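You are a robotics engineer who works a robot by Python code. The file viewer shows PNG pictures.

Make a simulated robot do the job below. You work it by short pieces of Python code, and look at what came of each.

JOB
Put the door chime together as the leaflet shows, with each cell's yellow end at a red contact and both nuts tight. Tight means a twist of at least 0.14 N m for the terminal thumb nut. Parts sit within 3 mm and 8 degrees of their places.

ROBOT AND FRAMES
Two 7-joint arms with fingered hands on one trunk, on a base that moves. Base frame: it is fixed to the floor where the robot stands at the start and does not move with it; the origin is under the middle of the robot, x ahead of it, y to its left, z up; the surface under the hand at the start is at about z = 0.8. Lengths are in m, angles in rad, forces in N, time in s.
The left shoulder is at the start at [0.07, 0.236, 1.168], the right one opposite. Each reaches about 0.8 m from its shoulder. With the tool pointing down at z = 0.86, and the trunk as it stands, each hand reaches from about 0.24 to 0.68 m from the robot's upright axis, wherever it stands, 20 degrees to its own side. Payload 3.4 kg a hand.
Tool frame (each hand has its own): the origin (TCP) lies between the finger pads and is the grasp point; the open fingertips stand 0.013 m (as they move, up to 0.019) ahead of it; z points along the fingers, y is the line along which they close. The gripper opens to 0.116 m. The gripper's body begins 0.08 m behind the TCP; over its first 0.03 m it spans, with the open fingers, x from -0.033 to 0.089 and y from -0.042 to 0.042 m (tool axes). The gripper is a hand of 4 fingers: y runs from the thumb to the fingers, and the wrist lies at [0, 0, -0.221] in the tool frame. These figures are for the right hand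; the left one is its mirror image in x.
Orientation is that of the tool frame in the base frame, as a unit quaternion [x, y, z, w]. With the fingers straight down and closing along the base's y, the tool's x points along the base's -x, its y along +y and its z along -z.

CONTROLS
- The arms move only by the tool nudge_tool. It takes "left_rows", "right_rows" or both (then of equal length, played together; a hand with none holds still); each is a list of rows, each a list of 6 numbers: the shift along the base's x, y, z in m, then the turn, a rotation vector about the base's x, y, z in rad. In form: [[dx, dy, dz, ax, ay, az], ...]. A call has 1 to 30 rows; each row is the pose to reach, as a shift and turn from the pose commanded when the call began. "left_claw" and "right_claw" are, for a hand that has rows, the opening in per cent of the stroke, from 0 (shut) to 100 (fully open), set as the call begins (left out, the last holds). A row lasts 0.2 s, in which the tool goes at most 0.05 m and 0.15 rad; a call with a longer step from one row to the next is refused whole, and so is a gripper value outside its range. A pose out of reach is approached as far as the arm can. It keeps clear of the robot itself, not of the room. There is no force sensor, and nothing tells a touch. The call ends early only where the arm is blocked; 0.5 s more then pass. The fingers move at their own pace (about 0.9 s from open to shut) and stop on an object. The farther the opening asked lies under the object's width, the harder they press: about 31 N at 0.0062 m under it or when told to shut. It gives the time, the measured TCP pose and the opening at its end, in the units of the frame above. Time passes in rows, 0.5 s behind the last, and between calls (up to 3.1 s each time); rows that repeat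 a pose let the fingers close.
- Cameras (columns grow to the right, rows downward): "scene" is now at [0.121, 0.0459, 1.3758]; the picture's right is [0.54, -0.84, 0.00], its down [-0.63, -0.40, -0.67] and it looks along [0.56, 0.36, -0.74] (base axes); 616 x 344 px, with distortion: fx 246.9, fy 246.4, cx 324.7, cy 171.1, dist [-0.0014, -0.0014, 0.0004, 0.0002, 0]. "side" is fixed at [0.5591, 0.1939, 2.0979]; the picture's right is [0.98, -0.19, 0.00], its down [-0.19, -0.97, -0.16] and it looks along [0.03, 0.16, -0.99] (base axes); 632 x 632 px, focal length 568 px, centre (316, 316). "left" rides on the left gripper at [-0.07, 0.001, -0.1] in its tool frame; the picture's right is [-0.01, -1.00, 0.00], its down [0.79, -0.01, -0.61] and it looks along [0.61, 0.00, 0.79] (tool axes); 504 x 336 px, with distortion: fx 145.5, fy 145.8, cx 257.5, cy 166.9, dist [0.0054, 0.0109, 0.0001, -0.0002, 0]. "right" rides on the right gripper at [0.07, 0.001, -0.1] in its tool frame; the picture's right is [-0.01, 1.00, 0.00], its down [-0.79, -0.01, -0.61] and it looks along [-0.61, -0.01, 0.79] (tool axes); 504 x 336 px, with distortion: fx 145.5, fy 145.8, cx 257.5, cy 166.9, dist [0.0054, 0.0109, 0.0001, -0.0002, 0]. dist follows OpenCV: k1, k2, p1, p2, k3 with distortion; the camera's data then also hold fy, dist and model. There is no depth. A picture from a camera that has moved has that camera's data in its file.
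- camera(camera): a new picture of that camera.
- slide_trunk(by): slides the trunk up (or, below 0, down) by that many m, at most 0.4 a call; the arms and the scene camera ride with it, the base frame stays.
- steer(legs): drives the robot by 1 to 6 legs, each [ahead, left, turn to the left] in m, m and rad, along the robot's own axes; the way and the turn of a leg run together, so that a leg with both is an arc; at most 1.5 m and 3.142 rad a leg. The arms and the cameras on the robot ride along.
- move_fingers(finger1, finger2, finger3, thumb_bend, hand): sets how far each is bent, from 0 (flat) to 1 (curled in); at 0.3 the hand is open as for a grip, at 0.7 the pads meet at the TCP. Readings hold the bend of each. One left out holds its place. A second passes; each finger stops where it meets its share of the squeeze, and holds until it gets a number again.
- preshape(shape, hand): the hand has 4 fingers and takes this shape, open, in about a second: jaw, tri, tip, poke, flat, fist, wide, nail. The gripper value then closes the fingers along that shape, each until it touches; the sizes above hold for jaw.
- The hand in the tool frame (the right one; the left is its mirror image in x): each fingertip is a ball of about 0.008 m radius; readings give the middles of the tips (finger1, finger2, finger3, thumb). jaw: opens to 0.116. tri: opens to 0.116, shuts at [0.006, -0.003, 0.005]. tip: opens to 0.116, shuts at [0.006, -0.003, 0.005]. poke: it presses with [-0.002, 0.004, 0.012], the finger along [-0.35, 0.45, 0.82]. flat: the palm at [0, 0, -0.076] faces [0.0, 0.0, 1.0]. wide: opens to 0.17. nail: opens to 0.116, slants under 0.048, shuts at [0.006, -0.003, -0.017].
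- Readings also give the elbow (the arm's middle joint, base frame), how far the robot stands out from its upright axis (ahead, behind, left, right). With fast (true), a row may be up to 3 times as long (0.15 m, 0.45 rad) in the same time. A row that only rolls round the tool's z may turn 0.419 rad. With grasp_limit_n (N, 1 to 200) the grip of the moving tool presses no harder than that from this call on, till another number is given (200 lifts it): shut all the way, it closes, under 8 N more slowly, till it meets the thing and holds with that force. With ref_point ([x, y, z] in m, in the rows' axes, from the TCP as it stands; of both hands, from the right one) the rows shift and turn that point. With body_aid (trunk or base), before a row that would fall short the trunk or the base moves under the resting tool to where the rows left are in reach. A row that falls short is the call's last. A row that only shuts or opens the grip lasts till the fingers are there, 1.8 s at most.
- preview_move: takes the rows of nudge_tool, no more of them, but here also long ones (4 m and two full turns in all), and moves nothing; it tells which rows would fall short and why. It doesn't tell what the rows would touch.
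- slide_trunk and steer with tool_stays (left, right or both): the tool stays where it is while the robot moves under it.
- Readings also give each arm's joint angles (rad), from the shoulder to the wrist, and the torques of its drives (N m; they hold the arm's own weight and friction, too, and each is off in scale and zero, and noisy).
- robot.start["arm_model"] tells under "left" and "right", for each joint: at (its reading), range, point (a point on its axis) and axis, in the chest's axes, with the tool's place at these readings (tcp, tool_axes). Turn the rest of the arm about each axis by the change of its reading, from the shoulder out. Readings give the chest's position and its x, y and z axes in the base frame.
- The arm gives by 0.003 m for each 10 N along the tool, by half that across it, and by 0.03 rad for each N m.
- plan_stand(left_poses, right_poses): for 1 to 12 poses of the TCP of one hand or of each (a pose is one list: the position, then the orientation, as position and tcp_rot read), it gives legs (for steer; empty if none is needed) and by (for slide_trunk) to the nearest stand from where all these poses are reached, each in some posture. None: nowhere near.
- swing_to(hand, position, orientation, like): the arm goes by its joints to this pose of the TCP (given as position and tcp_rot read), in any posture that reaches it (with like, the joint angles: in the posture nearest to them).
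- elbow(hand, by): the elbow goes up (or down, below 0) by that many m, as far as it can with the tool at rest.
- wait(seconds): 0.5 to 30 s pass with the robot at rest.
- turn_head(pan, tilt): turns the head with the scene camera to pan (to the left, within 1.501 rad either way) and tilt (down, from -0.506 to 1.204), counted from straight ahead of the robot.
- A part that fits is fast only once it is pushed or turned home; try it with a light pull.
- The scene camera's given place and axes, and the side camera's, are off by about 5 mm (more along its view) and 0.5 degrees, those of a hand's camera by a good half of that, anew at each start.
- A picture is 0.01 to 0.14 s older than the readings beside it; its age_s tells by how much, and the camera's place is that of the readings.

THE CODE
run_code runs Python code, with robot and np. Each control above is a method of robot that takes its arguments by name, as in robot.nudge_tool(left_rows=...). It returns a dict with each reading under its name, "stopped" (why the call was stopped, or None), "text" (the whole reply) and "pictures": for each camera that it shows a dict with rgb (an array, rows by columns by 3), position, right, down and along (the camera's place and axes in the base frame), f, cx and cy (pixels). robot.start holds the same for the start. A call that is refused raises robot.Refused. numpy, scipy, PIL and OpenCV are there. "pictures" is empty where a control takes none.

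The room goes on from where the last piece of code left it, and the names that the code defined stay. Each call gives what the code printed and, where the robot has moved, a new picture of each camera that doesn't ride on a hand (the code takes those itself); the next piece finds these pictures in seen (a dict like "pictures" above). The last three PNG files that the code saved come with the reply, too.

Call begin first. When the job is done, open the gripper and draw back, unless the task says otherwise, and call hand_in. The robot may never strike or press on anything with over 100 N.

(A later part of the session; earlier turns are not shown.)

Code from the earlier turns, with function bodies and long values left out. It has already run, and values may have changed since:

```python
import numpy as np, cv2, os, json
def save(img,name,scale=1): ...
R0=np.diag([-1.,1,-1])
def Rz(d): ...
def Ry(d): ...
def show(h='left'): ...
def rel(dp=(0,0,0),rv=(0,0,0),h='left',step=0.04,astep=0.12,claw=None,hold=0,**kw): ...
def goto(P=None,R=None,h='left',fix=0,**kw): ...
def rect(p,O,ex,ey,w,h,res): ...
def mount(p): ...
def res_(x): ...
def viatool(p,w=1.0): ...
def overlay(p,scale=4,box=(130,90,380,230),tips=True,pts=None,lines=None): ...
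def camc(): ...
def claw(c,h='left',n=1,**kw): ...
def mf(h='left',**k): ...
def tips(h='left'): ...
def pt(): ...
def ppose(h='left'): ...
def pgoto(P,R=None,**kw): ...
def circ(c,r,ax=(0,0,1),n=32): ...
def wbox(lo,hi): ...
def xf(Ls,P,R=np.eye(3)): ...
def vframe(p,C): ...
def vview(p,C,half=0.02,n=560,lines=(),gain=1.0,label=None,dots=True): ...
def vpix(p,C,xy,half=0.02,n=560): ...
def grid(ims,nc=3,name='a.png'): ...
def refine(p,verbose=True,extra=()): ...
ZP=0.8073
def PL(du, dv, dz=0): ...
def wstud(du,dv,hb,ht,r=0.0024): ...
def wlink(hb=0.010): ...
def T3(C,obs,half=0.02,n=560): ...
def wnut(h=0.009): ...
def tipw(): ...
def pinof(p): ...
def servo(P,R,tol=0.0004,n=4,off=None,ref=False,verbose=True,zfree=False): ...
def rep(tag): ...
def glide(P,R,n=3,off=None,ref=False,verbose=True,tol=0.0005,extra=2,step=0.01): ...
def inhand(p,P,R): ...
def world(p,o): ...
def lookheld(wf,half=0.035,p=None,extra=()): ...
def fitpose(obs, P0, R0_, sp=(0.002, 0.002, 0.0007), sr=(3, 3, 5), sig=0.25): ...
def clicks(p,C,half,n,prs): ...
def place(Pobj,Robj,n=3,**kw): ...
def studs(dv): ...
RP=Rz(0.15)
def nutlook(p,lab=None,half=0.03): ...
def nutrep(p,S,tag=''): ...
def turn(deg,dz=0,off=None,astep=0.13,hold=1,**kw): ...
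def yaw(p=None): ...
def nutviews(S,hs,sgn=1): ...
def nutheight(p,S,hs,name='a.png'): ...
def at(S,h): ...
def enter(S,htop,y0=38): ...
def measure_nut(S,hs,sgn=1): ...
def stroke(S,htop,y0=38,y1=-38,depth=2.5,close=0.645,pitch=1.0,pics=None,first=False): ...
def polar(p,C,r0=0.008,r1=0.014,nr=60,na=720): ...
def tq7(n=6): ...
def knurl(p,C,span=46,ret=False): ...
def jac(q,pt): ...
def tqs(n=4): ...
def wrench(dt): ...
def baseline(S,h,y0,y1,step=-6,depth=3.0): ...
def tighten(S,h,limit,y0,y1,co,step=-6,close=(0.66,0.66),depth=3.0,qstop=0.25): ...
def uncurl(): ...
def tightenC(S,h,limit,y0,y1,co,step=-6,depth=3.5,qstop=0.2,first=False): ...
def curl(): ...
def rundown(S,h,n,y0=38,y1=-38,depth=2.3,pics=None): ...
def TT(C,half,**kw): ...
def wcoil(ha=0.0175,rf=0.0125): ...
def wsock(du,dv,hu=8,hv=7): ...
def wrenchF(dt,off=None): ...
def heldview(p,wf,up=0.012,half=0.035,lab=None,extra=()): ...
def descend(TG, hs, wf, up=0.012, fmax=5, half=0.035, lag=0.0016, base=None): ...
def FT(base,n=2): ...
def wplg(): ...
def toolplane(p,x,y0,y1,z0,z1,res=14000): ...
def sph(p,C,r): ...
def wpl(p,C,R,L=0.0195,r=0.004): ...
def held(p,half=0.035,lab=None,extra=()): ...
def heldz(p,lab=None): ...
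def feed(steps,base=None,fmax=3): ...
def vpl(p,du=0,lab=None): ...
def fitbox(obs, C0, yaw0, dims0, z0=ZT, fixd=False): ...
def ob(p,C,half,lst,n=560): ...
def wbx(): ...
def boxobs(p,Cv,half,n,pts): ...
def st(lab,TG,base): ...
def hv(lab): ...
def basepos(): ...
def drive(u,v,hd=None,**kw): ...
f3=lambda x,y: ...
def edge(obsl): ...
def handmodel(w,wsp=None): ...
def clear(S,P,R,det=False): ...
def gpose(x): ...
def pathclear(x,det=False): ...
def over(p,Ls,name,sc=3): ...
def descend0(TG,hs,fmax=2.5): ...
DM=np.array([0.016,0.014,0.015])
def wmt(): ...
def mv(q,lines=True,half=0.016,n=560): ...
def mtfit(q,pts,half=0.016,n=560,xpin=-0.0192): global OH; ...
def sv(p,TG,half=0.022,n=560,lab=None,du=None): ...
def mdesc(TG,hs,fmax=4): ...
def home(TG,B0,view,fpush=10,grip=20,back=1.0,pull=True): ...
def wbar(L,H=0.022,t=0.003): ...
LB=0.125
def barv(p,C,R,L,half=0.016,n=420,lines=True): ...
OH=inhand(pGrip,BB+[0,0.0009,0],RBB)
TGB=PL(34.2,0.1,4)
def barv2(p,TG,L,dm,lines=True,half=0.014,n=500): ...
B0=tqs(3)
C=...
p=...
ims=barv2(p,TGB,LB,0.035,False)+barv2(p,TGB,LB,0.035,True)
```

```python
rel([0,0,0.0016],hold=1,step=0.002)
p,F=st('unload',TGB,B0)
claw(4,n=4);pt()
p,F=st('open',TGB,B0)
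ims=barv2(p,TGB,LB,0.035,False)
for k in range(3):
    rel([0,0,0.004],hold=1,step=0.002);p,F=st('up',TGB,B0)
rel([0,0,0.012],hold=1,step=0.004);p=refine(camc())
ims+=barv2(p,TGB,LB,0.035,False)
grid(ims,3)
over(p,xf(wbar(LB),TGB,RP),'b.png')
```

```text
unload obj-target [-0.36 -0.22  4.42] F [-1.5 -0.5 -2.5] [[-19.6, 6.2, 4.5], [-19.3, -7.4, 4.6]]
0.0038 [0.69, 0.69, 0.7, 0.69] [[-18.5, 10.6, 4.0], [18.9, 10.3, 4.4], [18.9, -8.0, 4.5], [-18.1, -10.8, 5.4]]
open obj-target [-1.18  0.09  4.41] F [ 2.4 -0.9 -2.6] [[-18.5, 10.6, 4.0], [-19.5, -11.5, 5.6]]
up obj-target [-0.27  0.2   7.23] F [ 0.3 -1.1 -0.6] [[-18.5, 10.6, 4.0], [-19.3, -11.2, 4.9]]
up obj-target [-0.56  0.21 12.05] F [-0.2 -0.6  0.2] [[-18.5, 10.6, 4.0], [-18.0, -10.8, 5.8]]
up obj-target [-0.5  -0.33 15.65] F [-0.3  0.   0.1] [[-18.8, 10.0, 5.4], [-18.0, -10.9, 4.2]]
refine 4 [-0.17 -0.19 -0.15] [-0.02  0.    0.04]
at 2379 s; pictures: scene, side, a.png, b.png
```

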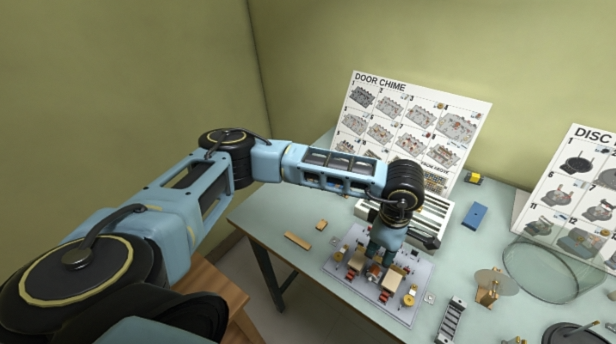

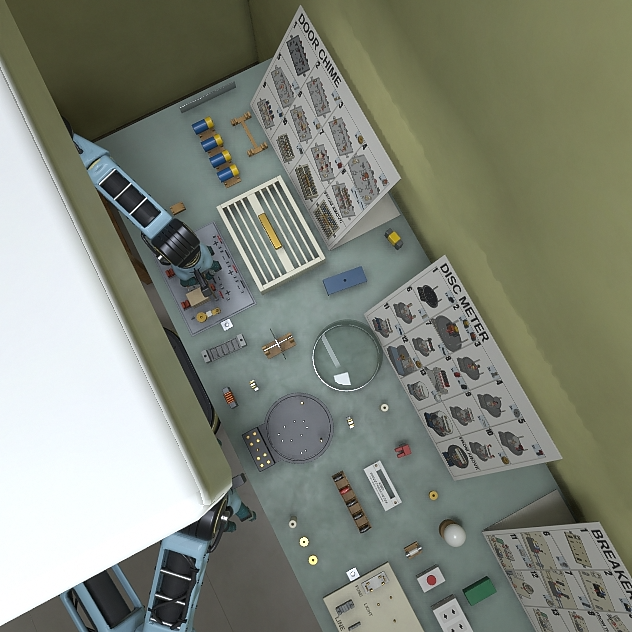

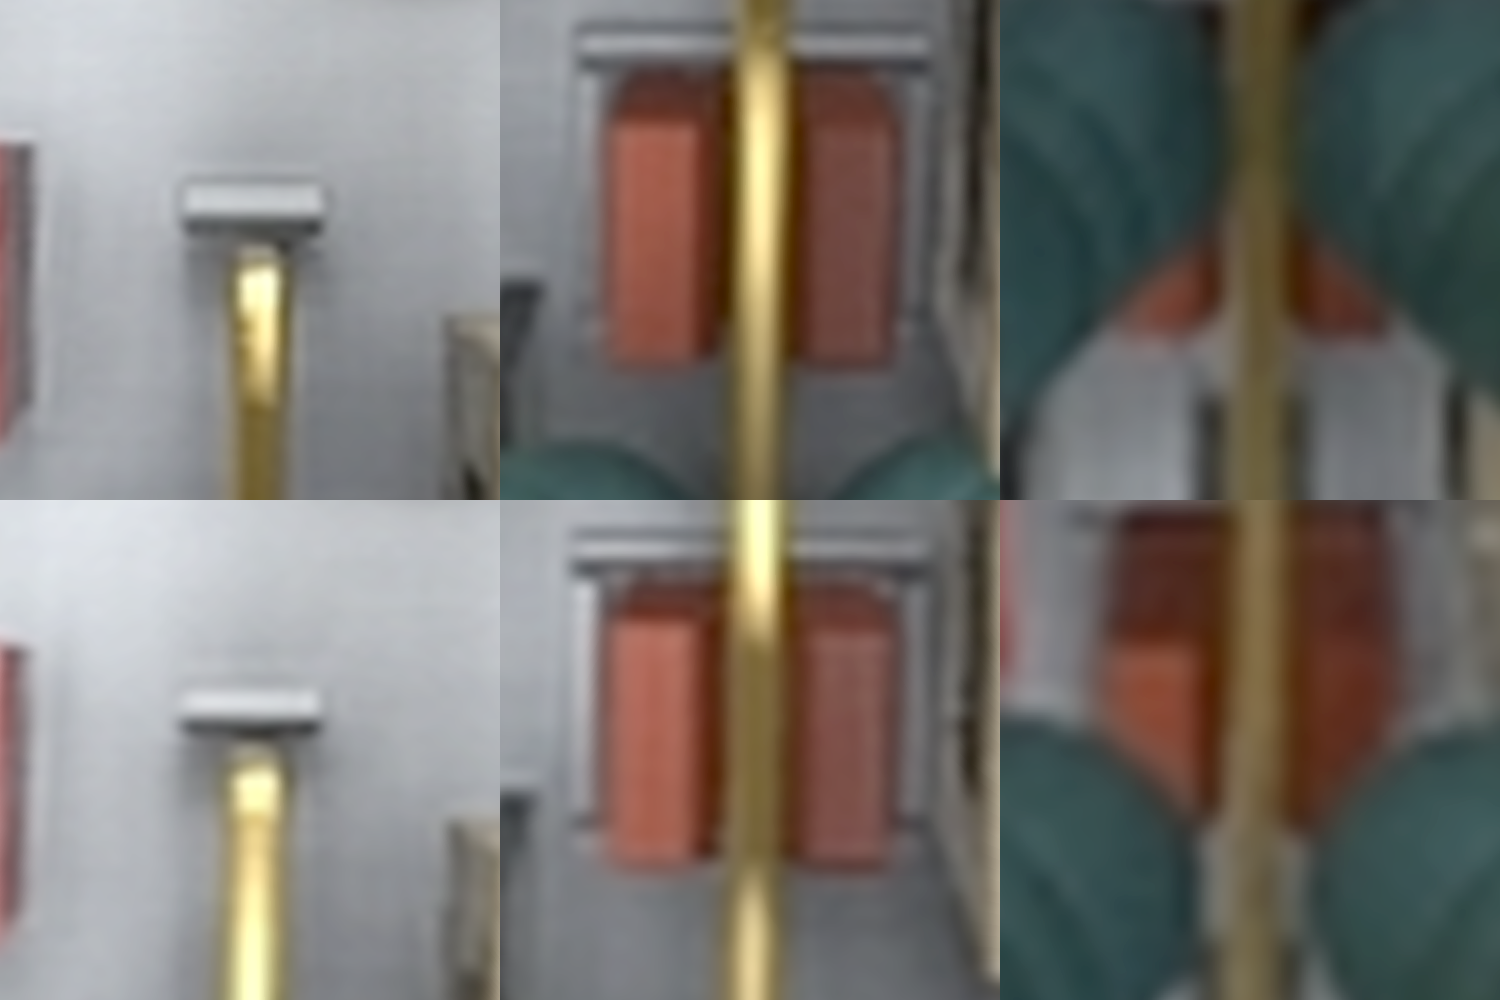

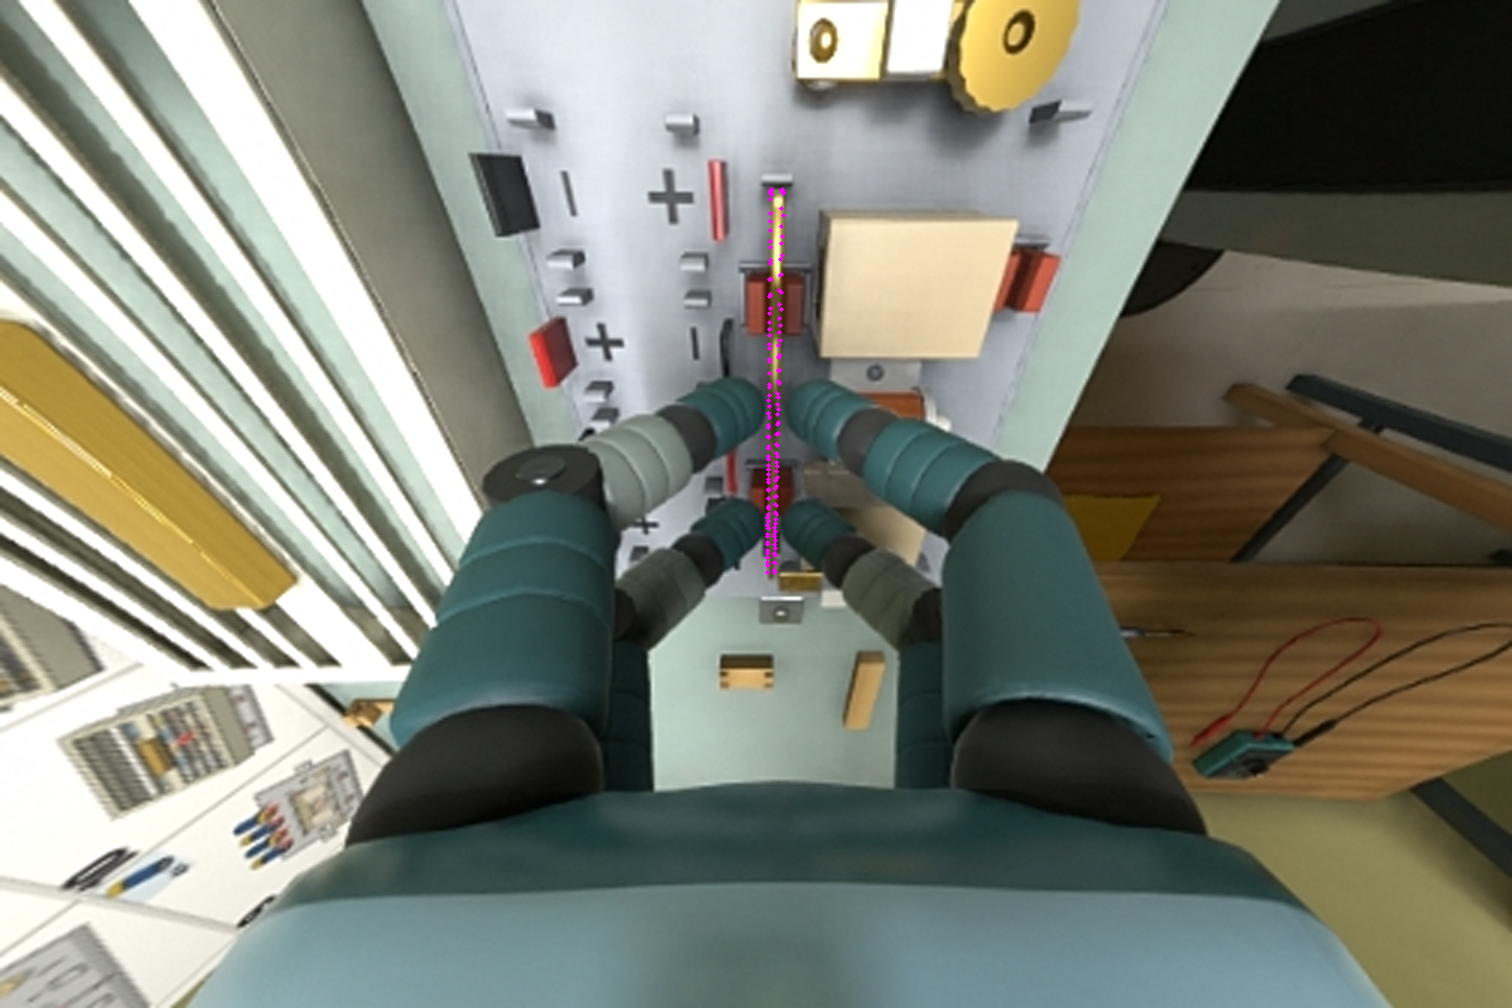

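```python
claw(0,n=3,grasp_limit_n=30);pt()
p=place(TGB+[0,0,0.019],RP,n=2,ref=True)
B0=tqs(3)
for k in range(16):
    rel([0,0,-0.0012],hold=1,step=0.002)
    p,F=st('k%d'%k,TGB,B0)
    if -F[2]>14: break
ims=barv2(p,TGB,LB,0.035,False)
grid(ims,3)
```

```text
0.0 [0.72, 0.72, 0.72, 0.73] [[-18.8, 4.5, 4.5], [19.2, 3.7, 4.3], [18.4, -5.2, 2.8], [-18.0, -4.9, 3.4]]
glide: meas-target [ 0.5  -0.18  0.42] est [ 0.2  -0.07  0.17] rot [ 0.03 -0.03  0.12] n 2
k0 obj-target [ 0.85 -0.16 17.49] F [ 0.1 -0.2 -0.5] [[-18.8, 4.5, 4.5], [-18.0, -4.9, 3.4]]
k1 obj-target [ 0.25 -0.67 16.24] F [-0.  -0.2 -0.4] [[-18.8, 4.5, 4.5], [-18.0, -4.9, 3.4]]
k2 obj-target [ 0.2   0.27 15.76] F [-0.2 -0.1  0.1] [[-18.8, 4.5, 4.5], [-18.0, -4.9, 3.4]]
k3 obj-target [ 0.09  0.04 14.48] F [-0.2 -0.  -0.8] [[-19.2, 3.6, 3.6], [-18.0, -4.9, 3.4]]
k4 obj-target [ 0.44 -0.06 14.5 ] F [-0.3 -0.3 -2.8] [[-19.2, 3.6, 3.6], [-17.8, -4.1, 2.4]]
k5 obj-target [ 0.12 -0.44 14.1 ] F [-0.2 -1.1 -5.1] [[-19.2, 3.6, 3.6], [-18.2, -4.0, 1.8]]
k6 obj-target [ 0.5  -0.39 14.36] F [-0.1 -1.4 -8.2] [[-19.2, 3.6, 3.6], [-18.2, -4.0, 1.8]]
k7 obj-target [ 0.49 -0.43 14.25] F [  0.1  -1.7 -10.9] [[-19.2, 3.6, 3.6], [-18.2, -4.0, 1.8]]
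k8 obj-target [ 0.33 -0.54 14.25] F [  0.   -2.9 -13.9] [[-19.2, 3.6, 3.6], [-18.2, -4.0, 1.8]]
k9 obj-target [ 0.33 -0.39 13.98] F [ -0.1  -1.8 -15.7] [[-19.2, 3.6, 3.6], [-18.2, -4.0, 1.8]]
at 2394 s; pictures: scene, side, a.png
```

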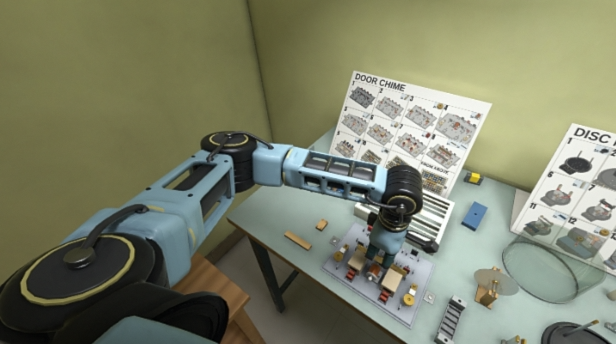

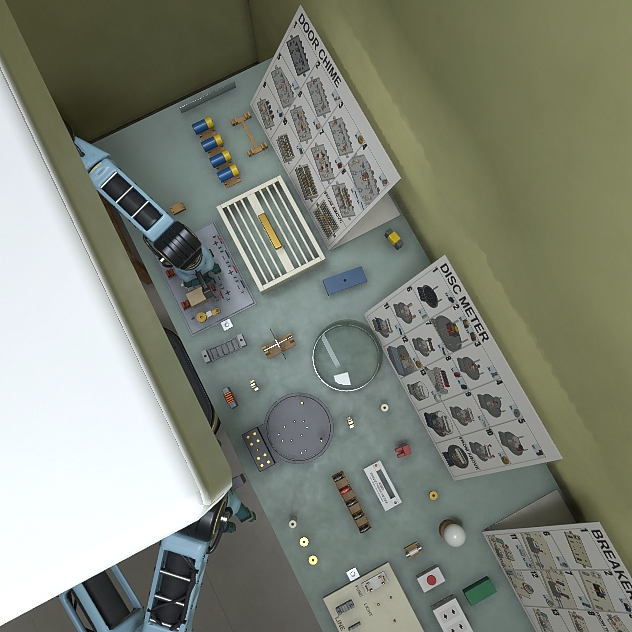

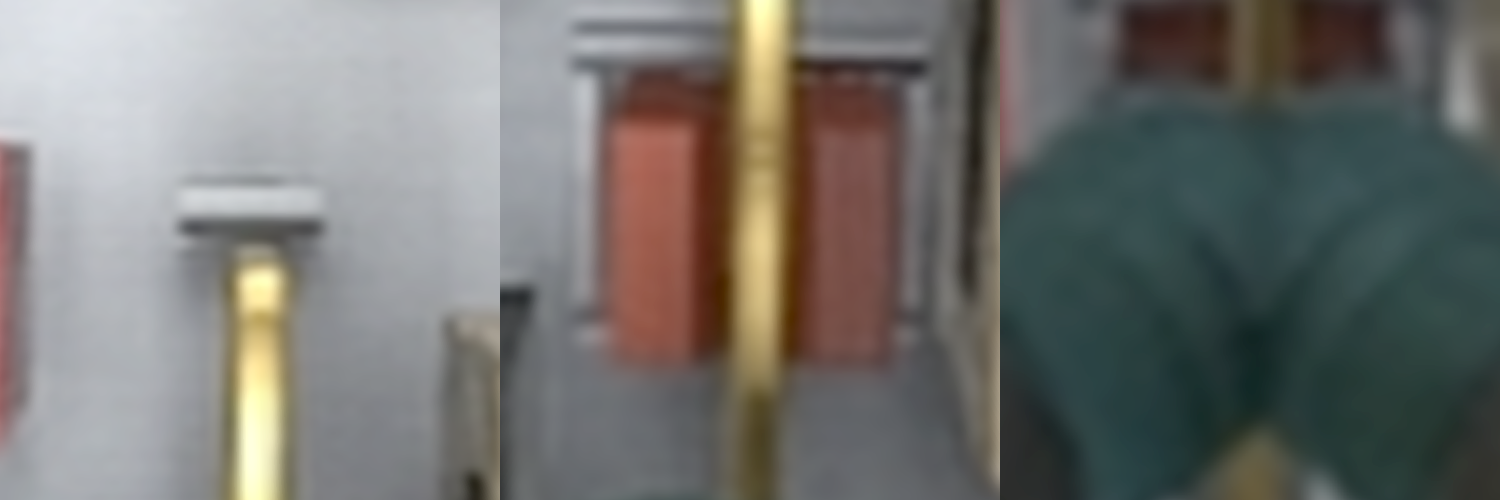

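```python
rel([0,0,0.008],step=0.003,hold=1)
rel([0,0,0.03],step=0.01,hold=1)
claw(45,n=3)
# look along v into the empty front mounts
goto([0.426,0.40,0.885],Rz(-90)@R0,step=0.02);show()
p=refine(camc());pA=p
over(p,[],'b.png')
ims=[vview(p,PL(-34,s*42,8),0.014,n=600,gain=1.5) for s in (-1,1)]
grid(ims,2)
```

```text
left P [0.4263 0.402  0.8841] rpy [  0.14  -0.18 -90.09] w 0.0514 q [1.316, 0.663, -1.513, 2.143, -1.798, 1.593, -1.672] stop None
refine 2 [ 0.75 -0.73  0.18] [-0.04 -0.09 -0.07]
at 2399 s; pictures: scene, side, b.png, a.png
```

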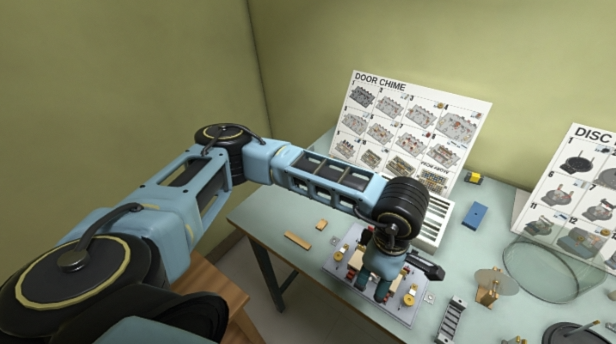

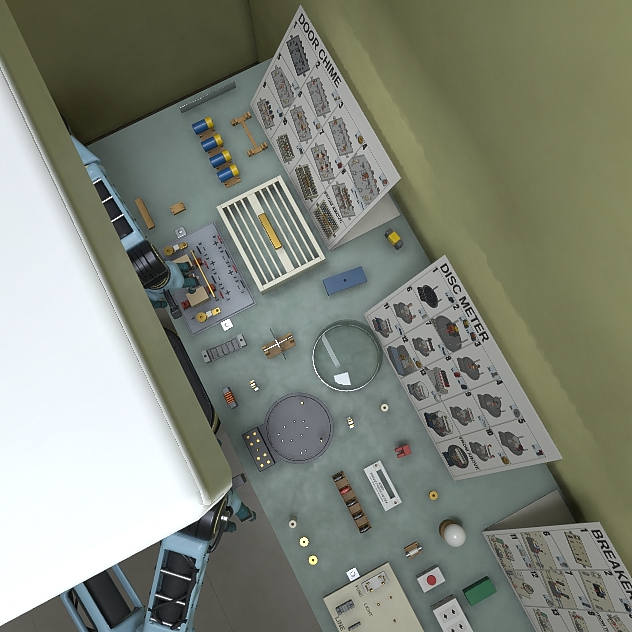

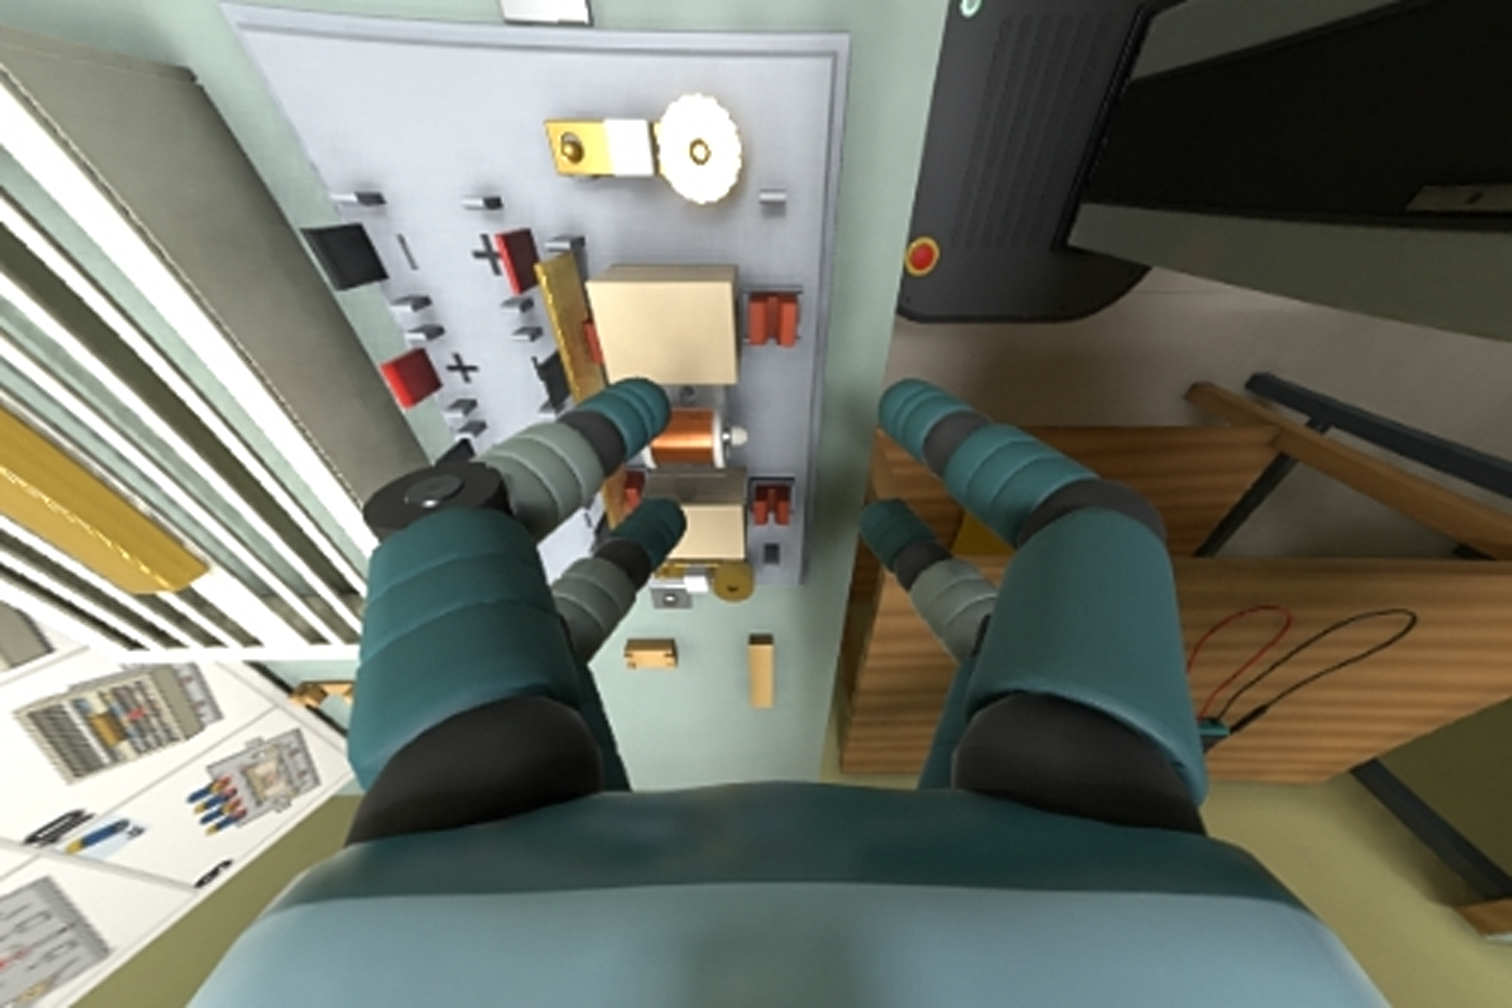

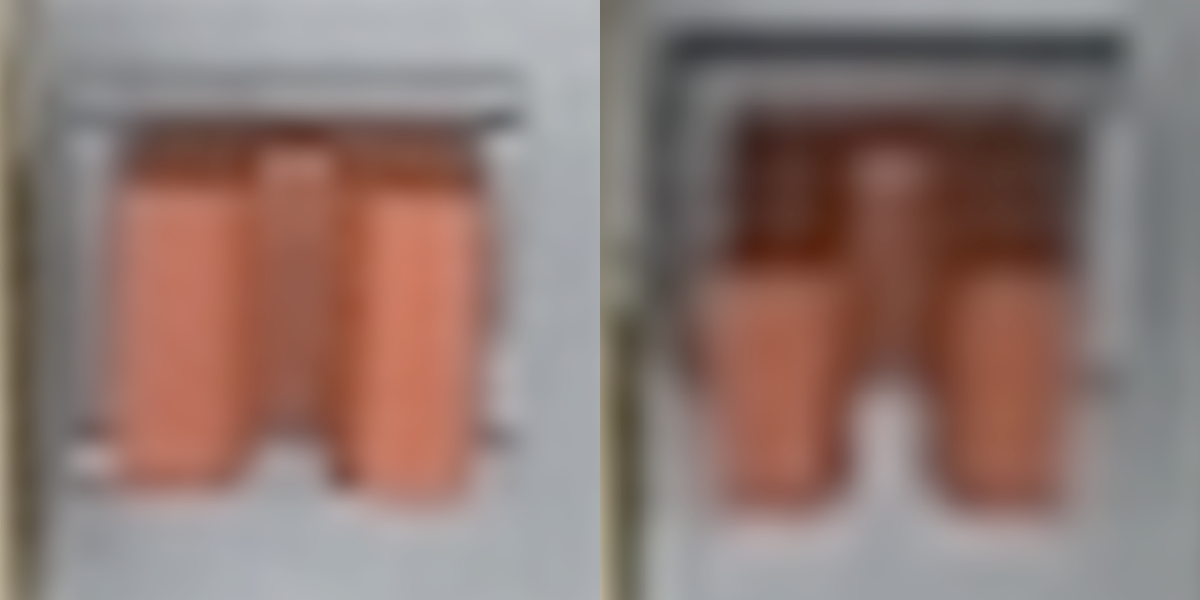

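```python
print(DM)
claw(70,n=3)
goto([0.426,0.385,0.875],Rz(-90)@Ry(20)@R0,step=0.02);show()
p=refine(camc());pB=p
print(p['position'])
over(p,[],'b.png')
def floorl(C,hs): return [np.array([C+RP@[-0.0045,-0.007,h],C+RP@[-0.003,-0.007,h]]) for h in hs]
ims=[]
for s in(-1,1):
    C=PL(-34,s*42,0)
    ims.append(vview(p,C+[0,0,0.008],0.014,n=600,gain=1.5))
for s in(-1,1):
    C=PL(-34,s*42,0)
    ims.append(vview(p,C+[0,0,0.008],0.014,n=600,gain=1.5,lines=xf(wmt(),C,RP)+floorl(C,[0.004,0.006,0.008])))
grid(ims,2)
```

```text
[0.016 0.014 0.015]
left P [0.4259 0.3854 0.8753] rpy [  0.02  20.   -90.08] w 0.0818 q [1.456, 0.307, -1.705, 1.899, -1.719, 1.796, -1.532] stop None
refine 2 [-0.23 -0.73 -0.14] [-0.02  0.05 -0.05]
[0.4258 0.2894 0.942 ]
at 2402 s; pictures: scene, side, b.png, a.png
```

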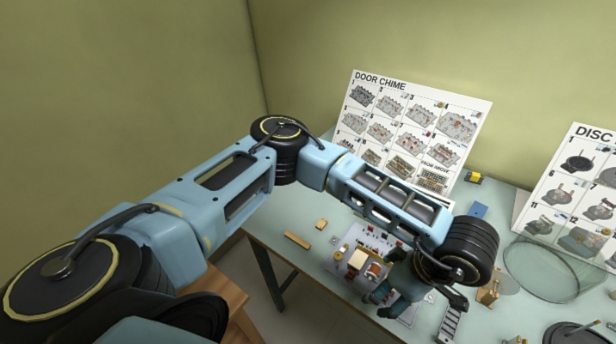

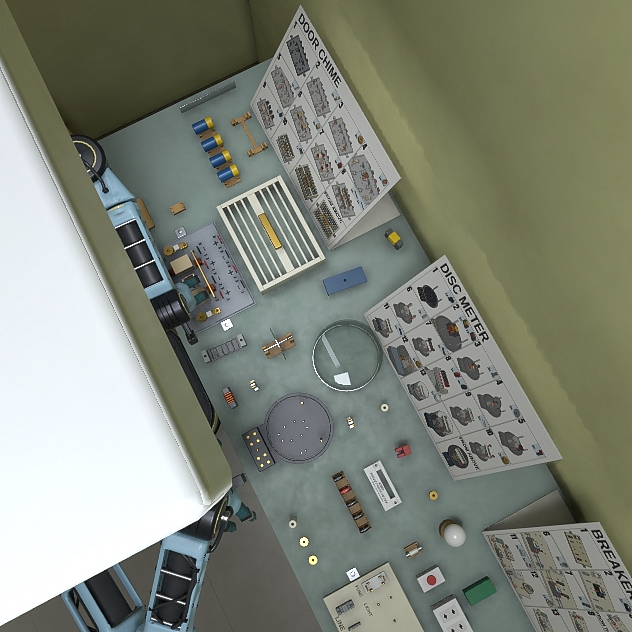

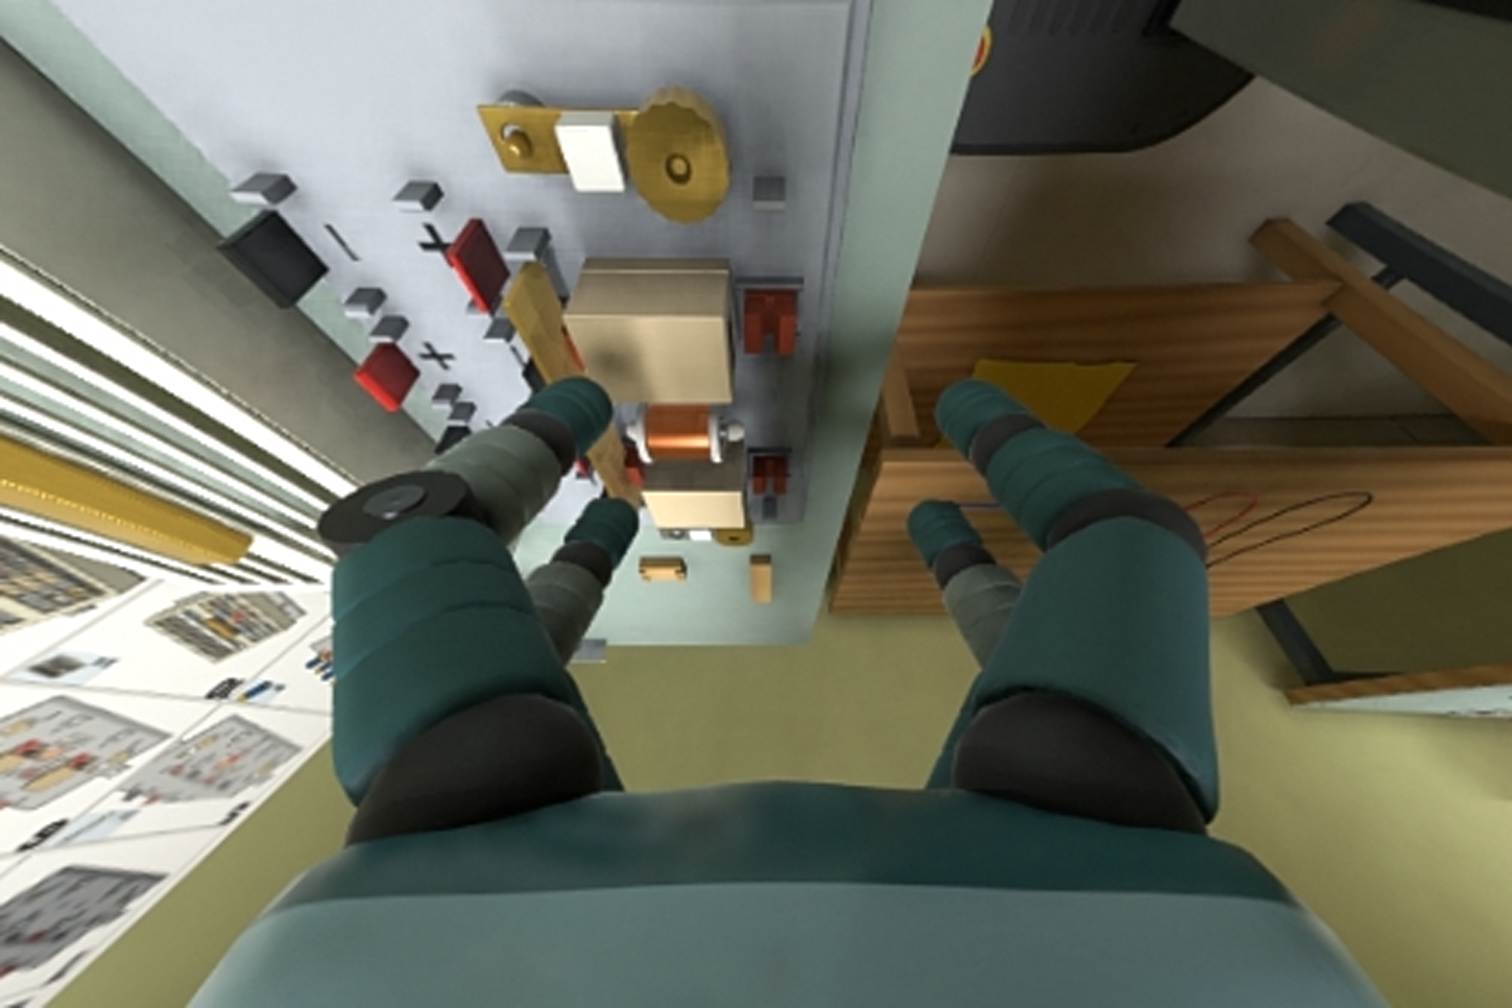

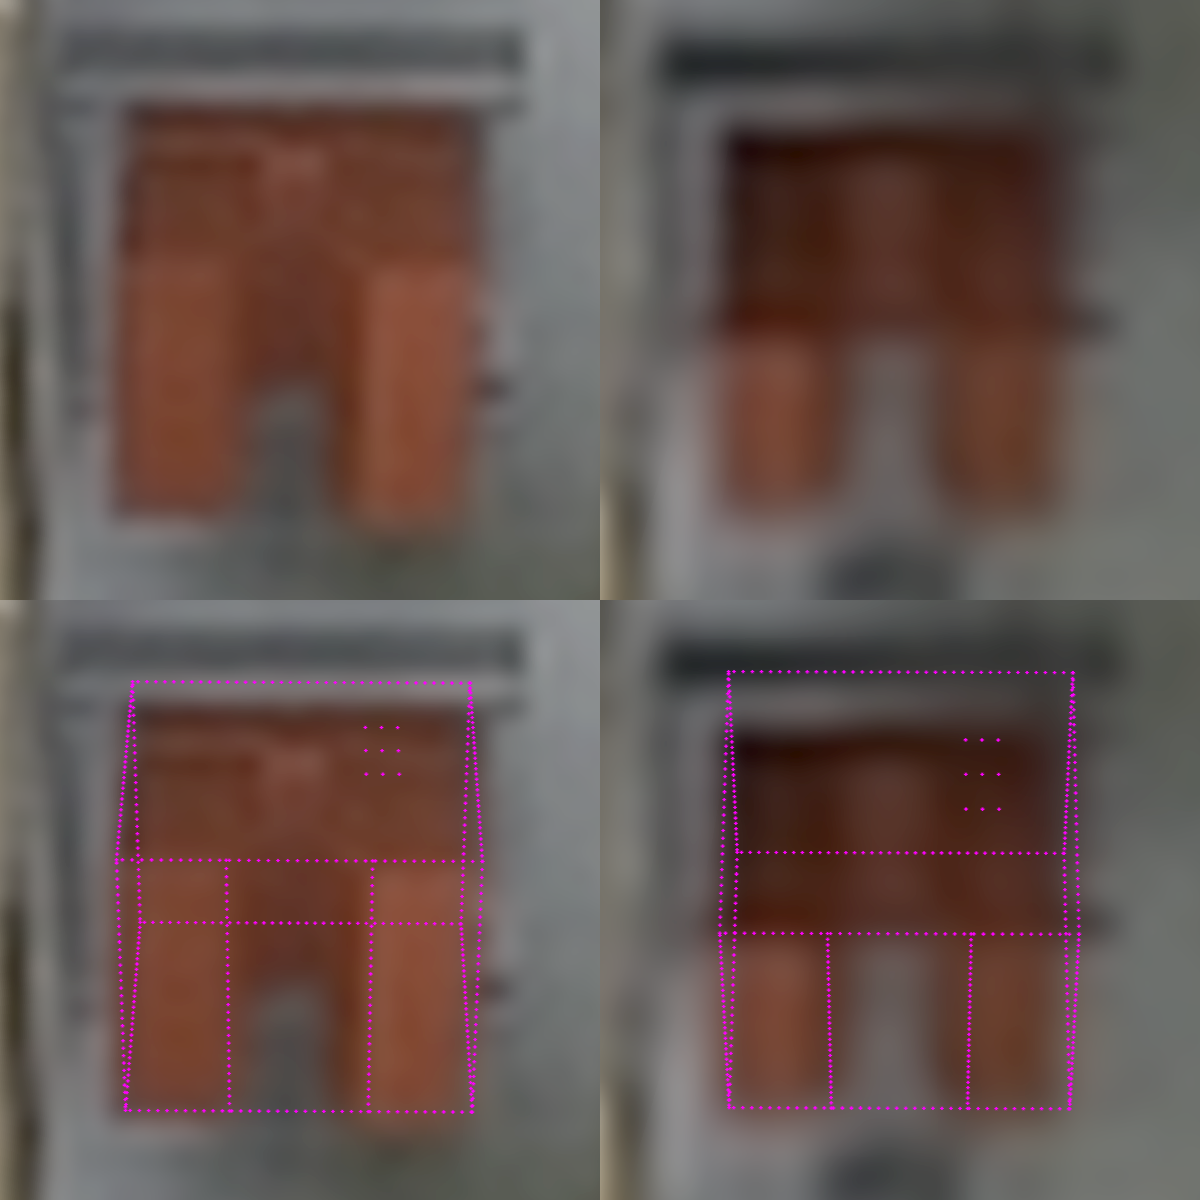

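```python
goto([0.45,0.42,0.90],Rz(-90)@R0,step=0.02)
goto([0.50,0.42,0.90],Rz(0)@R0,step=0.02)
goto([0.515,0.42,0.88],Rz(0)@Ry(15)@R0,step=0.02);show()
claw(100,n=3)
p=refine(camc());pC=p
print(p['position'])
over(p,[],'b.png')
def wall(p,u,v0,v1,z0,z1,res=9000):
    im=rect(p,[u,v0,z1],[0,1,0],[0,0,-1],v1-v0,z1-z0,res).copy()
    for z in np.arange(0,0.04,0.002):
        y=int(round((z1-ZP-z)*res-.5))
        if 0<y<im.shape[0]:
            for x0 in range(0,im.shape[1],300):
                cv2.line(im,(x0,y),(x0+8,y),(255,0,255),1)
                if round(z*1000)%4==0: cv2.putText(im,'%d'%round(z*1000),(x0+10,y+4),0,0.42,(255,0,255),1,cv2.LINE_AA)
    return im
save(wall(p,0.4957,0.345,0.495,ZP-0.004,ZP+0.040,10000),'a.png')
```

```text
left P [0.5163 0.4207 0.8807] rpy [-0.14 15.   -0.03] w 0.0818 q [1.363, 0.51, -1.497, 1.529, -1.527, 1.669, -0.55] stop None
refine 7 [-0.16 -0.7  -0.07] [-0.09  0.04 -0.04]
[0.6049 0.421  0.9561]
at 2409 s; pictures: scene, side, b.png, a.png
```

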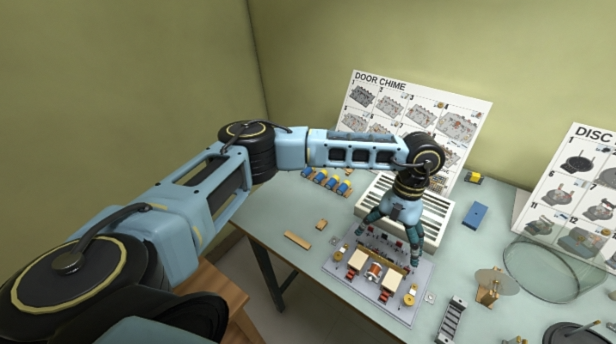

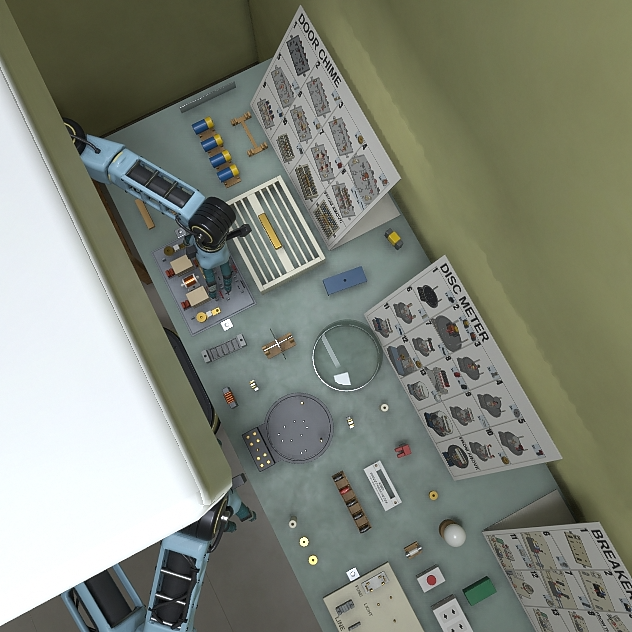

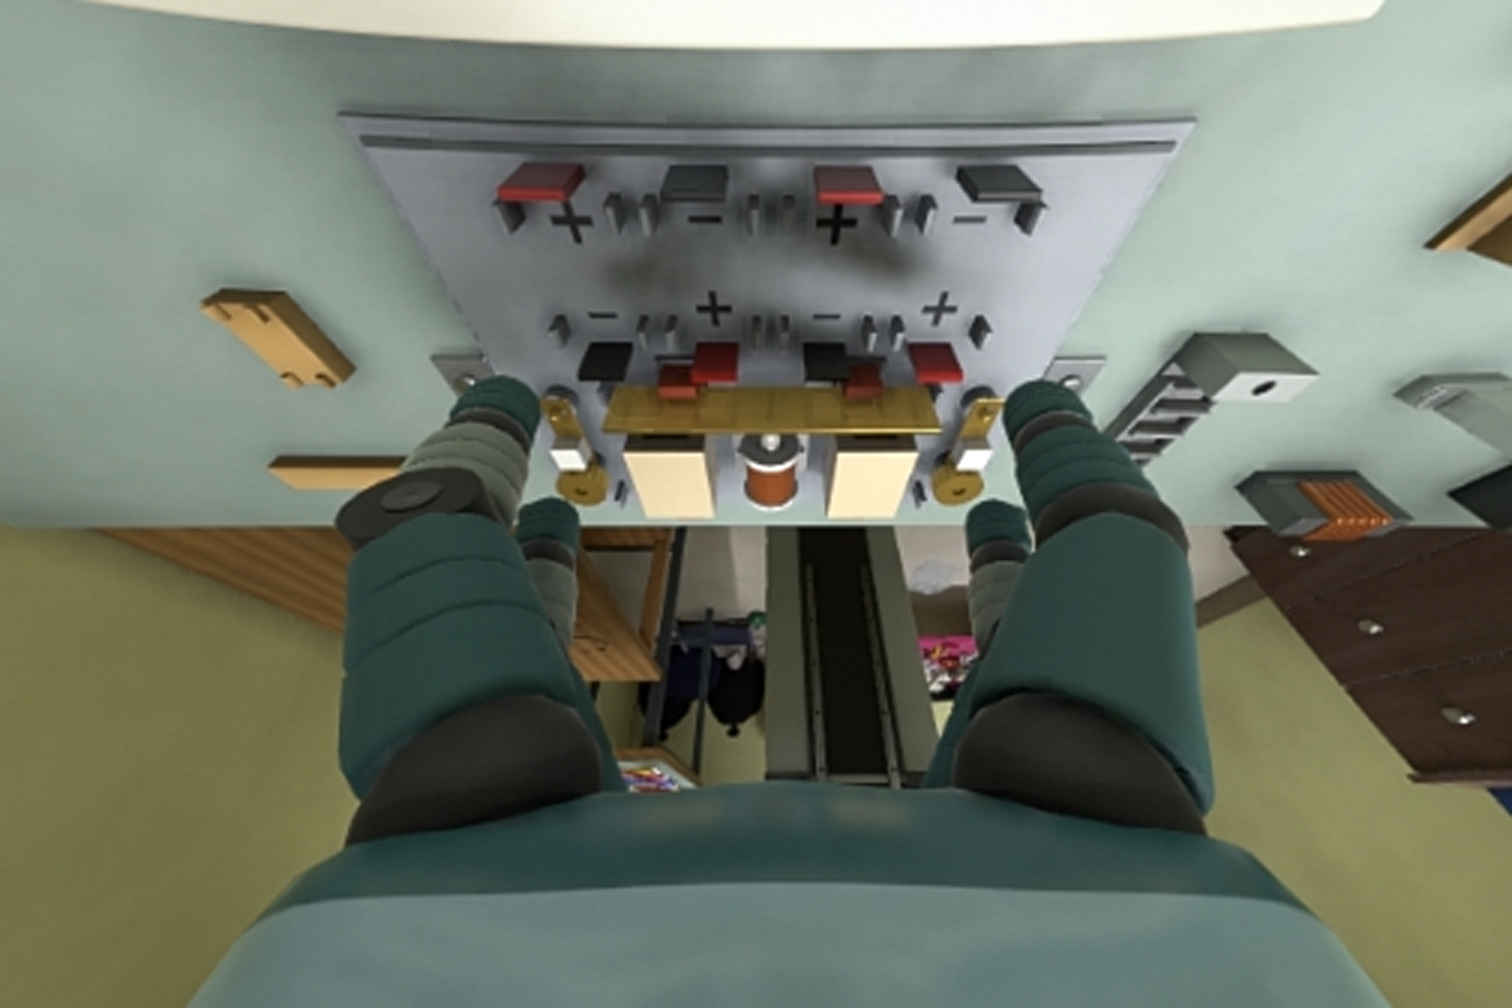

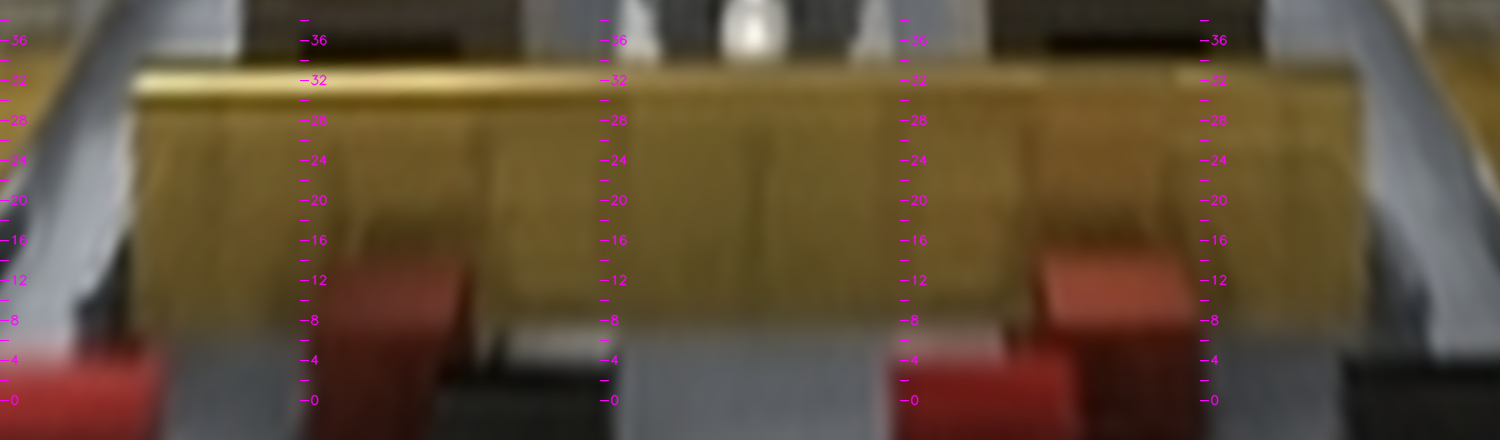

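```python
goto([0.50,0.42,0.895],Rz(0)@R0,step=0.02)
claw(6,n=4)
goto([0.4945,0.419,0.885],Rz(-89.6)@R0,step=0.02);show()
p=place(TGB+[0,0,0.020],RP,n=3,ref=True)
claw(4.5,n=3);pt()
p=place(TGB+[0,0,0.013],RP,n=2,ref=True)
B0=tqs(3)
for k in range(4):
    rel([0,0,-0.002],hold=1,step=0.002)
    p,F=st('k%d'%k,TGB,B0)
    if -F[2]>2.5: break
claw(0,n=3,grasp_limit_n=14);pt()
p,F=st('closed',TGB,B0)
ims=barv2(p,TGB,LB,0.035,False)
up=0
for k in range(4):
    rel([0,0,0.0008],hold=1,step=0.002);up+=0.0008
    p,F=st('pull%d'%k,TGB,B0)
    if F[2]>2.8: break
ims+=barv2(p,TGB,LB,0.035,False)
grid(ims,3)
```

```text
left P [0.4953 0.4193 0.8857] rpy [  0.12   0.23 -89.51] w 0.0069 q [1.424, 0.646, -1.588, 1.899, -1.721, 1.511, -1.874] stop None
glide: meas-target [0.17 0.26 0.3 ] est [0.07 0.11 0.12] rot [ 0.09 -0.17  0.06] n 3
0.0053 [0.68, 0.68, 0.68, 0.68] [[-19.2, 11.0, 4.6], [19.1, 9.9, 4.1], [18.9, -10.7, 5.2], [-17.8, -9.6, 4.8]]
glide: meas-target [-0.23 -0.4   0.06] est [-0.09 -0.16  0.02] rot [-0.18  0.25  0.15] n 2
k0 obj-target [-0.33 -0.27 10.65] F [-0.4 -1.2 -1.6] [[-19.2, 11.0, 4.6], [-17.6, -10.6, 4.6]]
k1 obj-target [ 0.19 -0.42  8.86] F [-0.5 -1.4 -0.6] [[-19.2, 11.0, 4.6], [-17.8, -11.9, 6.1]]
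k2 obj-target [-0.13 -0.41  7.53] F [ 0.6 -1.7 -1.2] [[-19.2, 11.0, 4.6], [-19.4, -10.9, 4.8]]
k3 obj-target [ 0.09 -0.05  5.53] F [ 1.  -1.1 -2.6] [[-18.5, 9.5, 4.6], [-20.0, -9.7, 4.8]]
0.0 [0.71, 0.71, 0.71, 0.7] [[-19.5, 7.4, 4.2], [18.9, 6.3, 4.3], [18.8, -6.6, 4.2], [-17.4, -5.5, 5.1]]
closed obj-target [-0.19 -0.36  5.  ] F [ 0.  -0.2  1.4] [[-19.5, 7.4, 4.2], [-17.4, -5.5, 5.1]]
pull0 obj-target [ 0.29 -0.16  5.93] F [0.  0.3 1.4] [[-19.5, 7.4, 4.2], [-17.4, -5.5, 5.1]]
pull1 obj-target [-0.08 -0.52  6.27] F [-0.2 -0.1  1.1] [[-19.5, 7.4, 4.2], [-17.4, -5.5, 5.1]]
pull2 obj-target [ 0.17 -0.46  8.1 ] F [-0.1  0.4  1.3] [[-19.5, 7.4, 4.2], [-17.4, -5.5, 5.1]]
pull3 obj-target [ 0.11 -0.55  8.53] F [-0.1  0.4  1.6] [[-19.5, 7.4, 4.2], [-17.4, -5.5, 5.1]]
at 2433 s; pictures: scene, side, a.png
```

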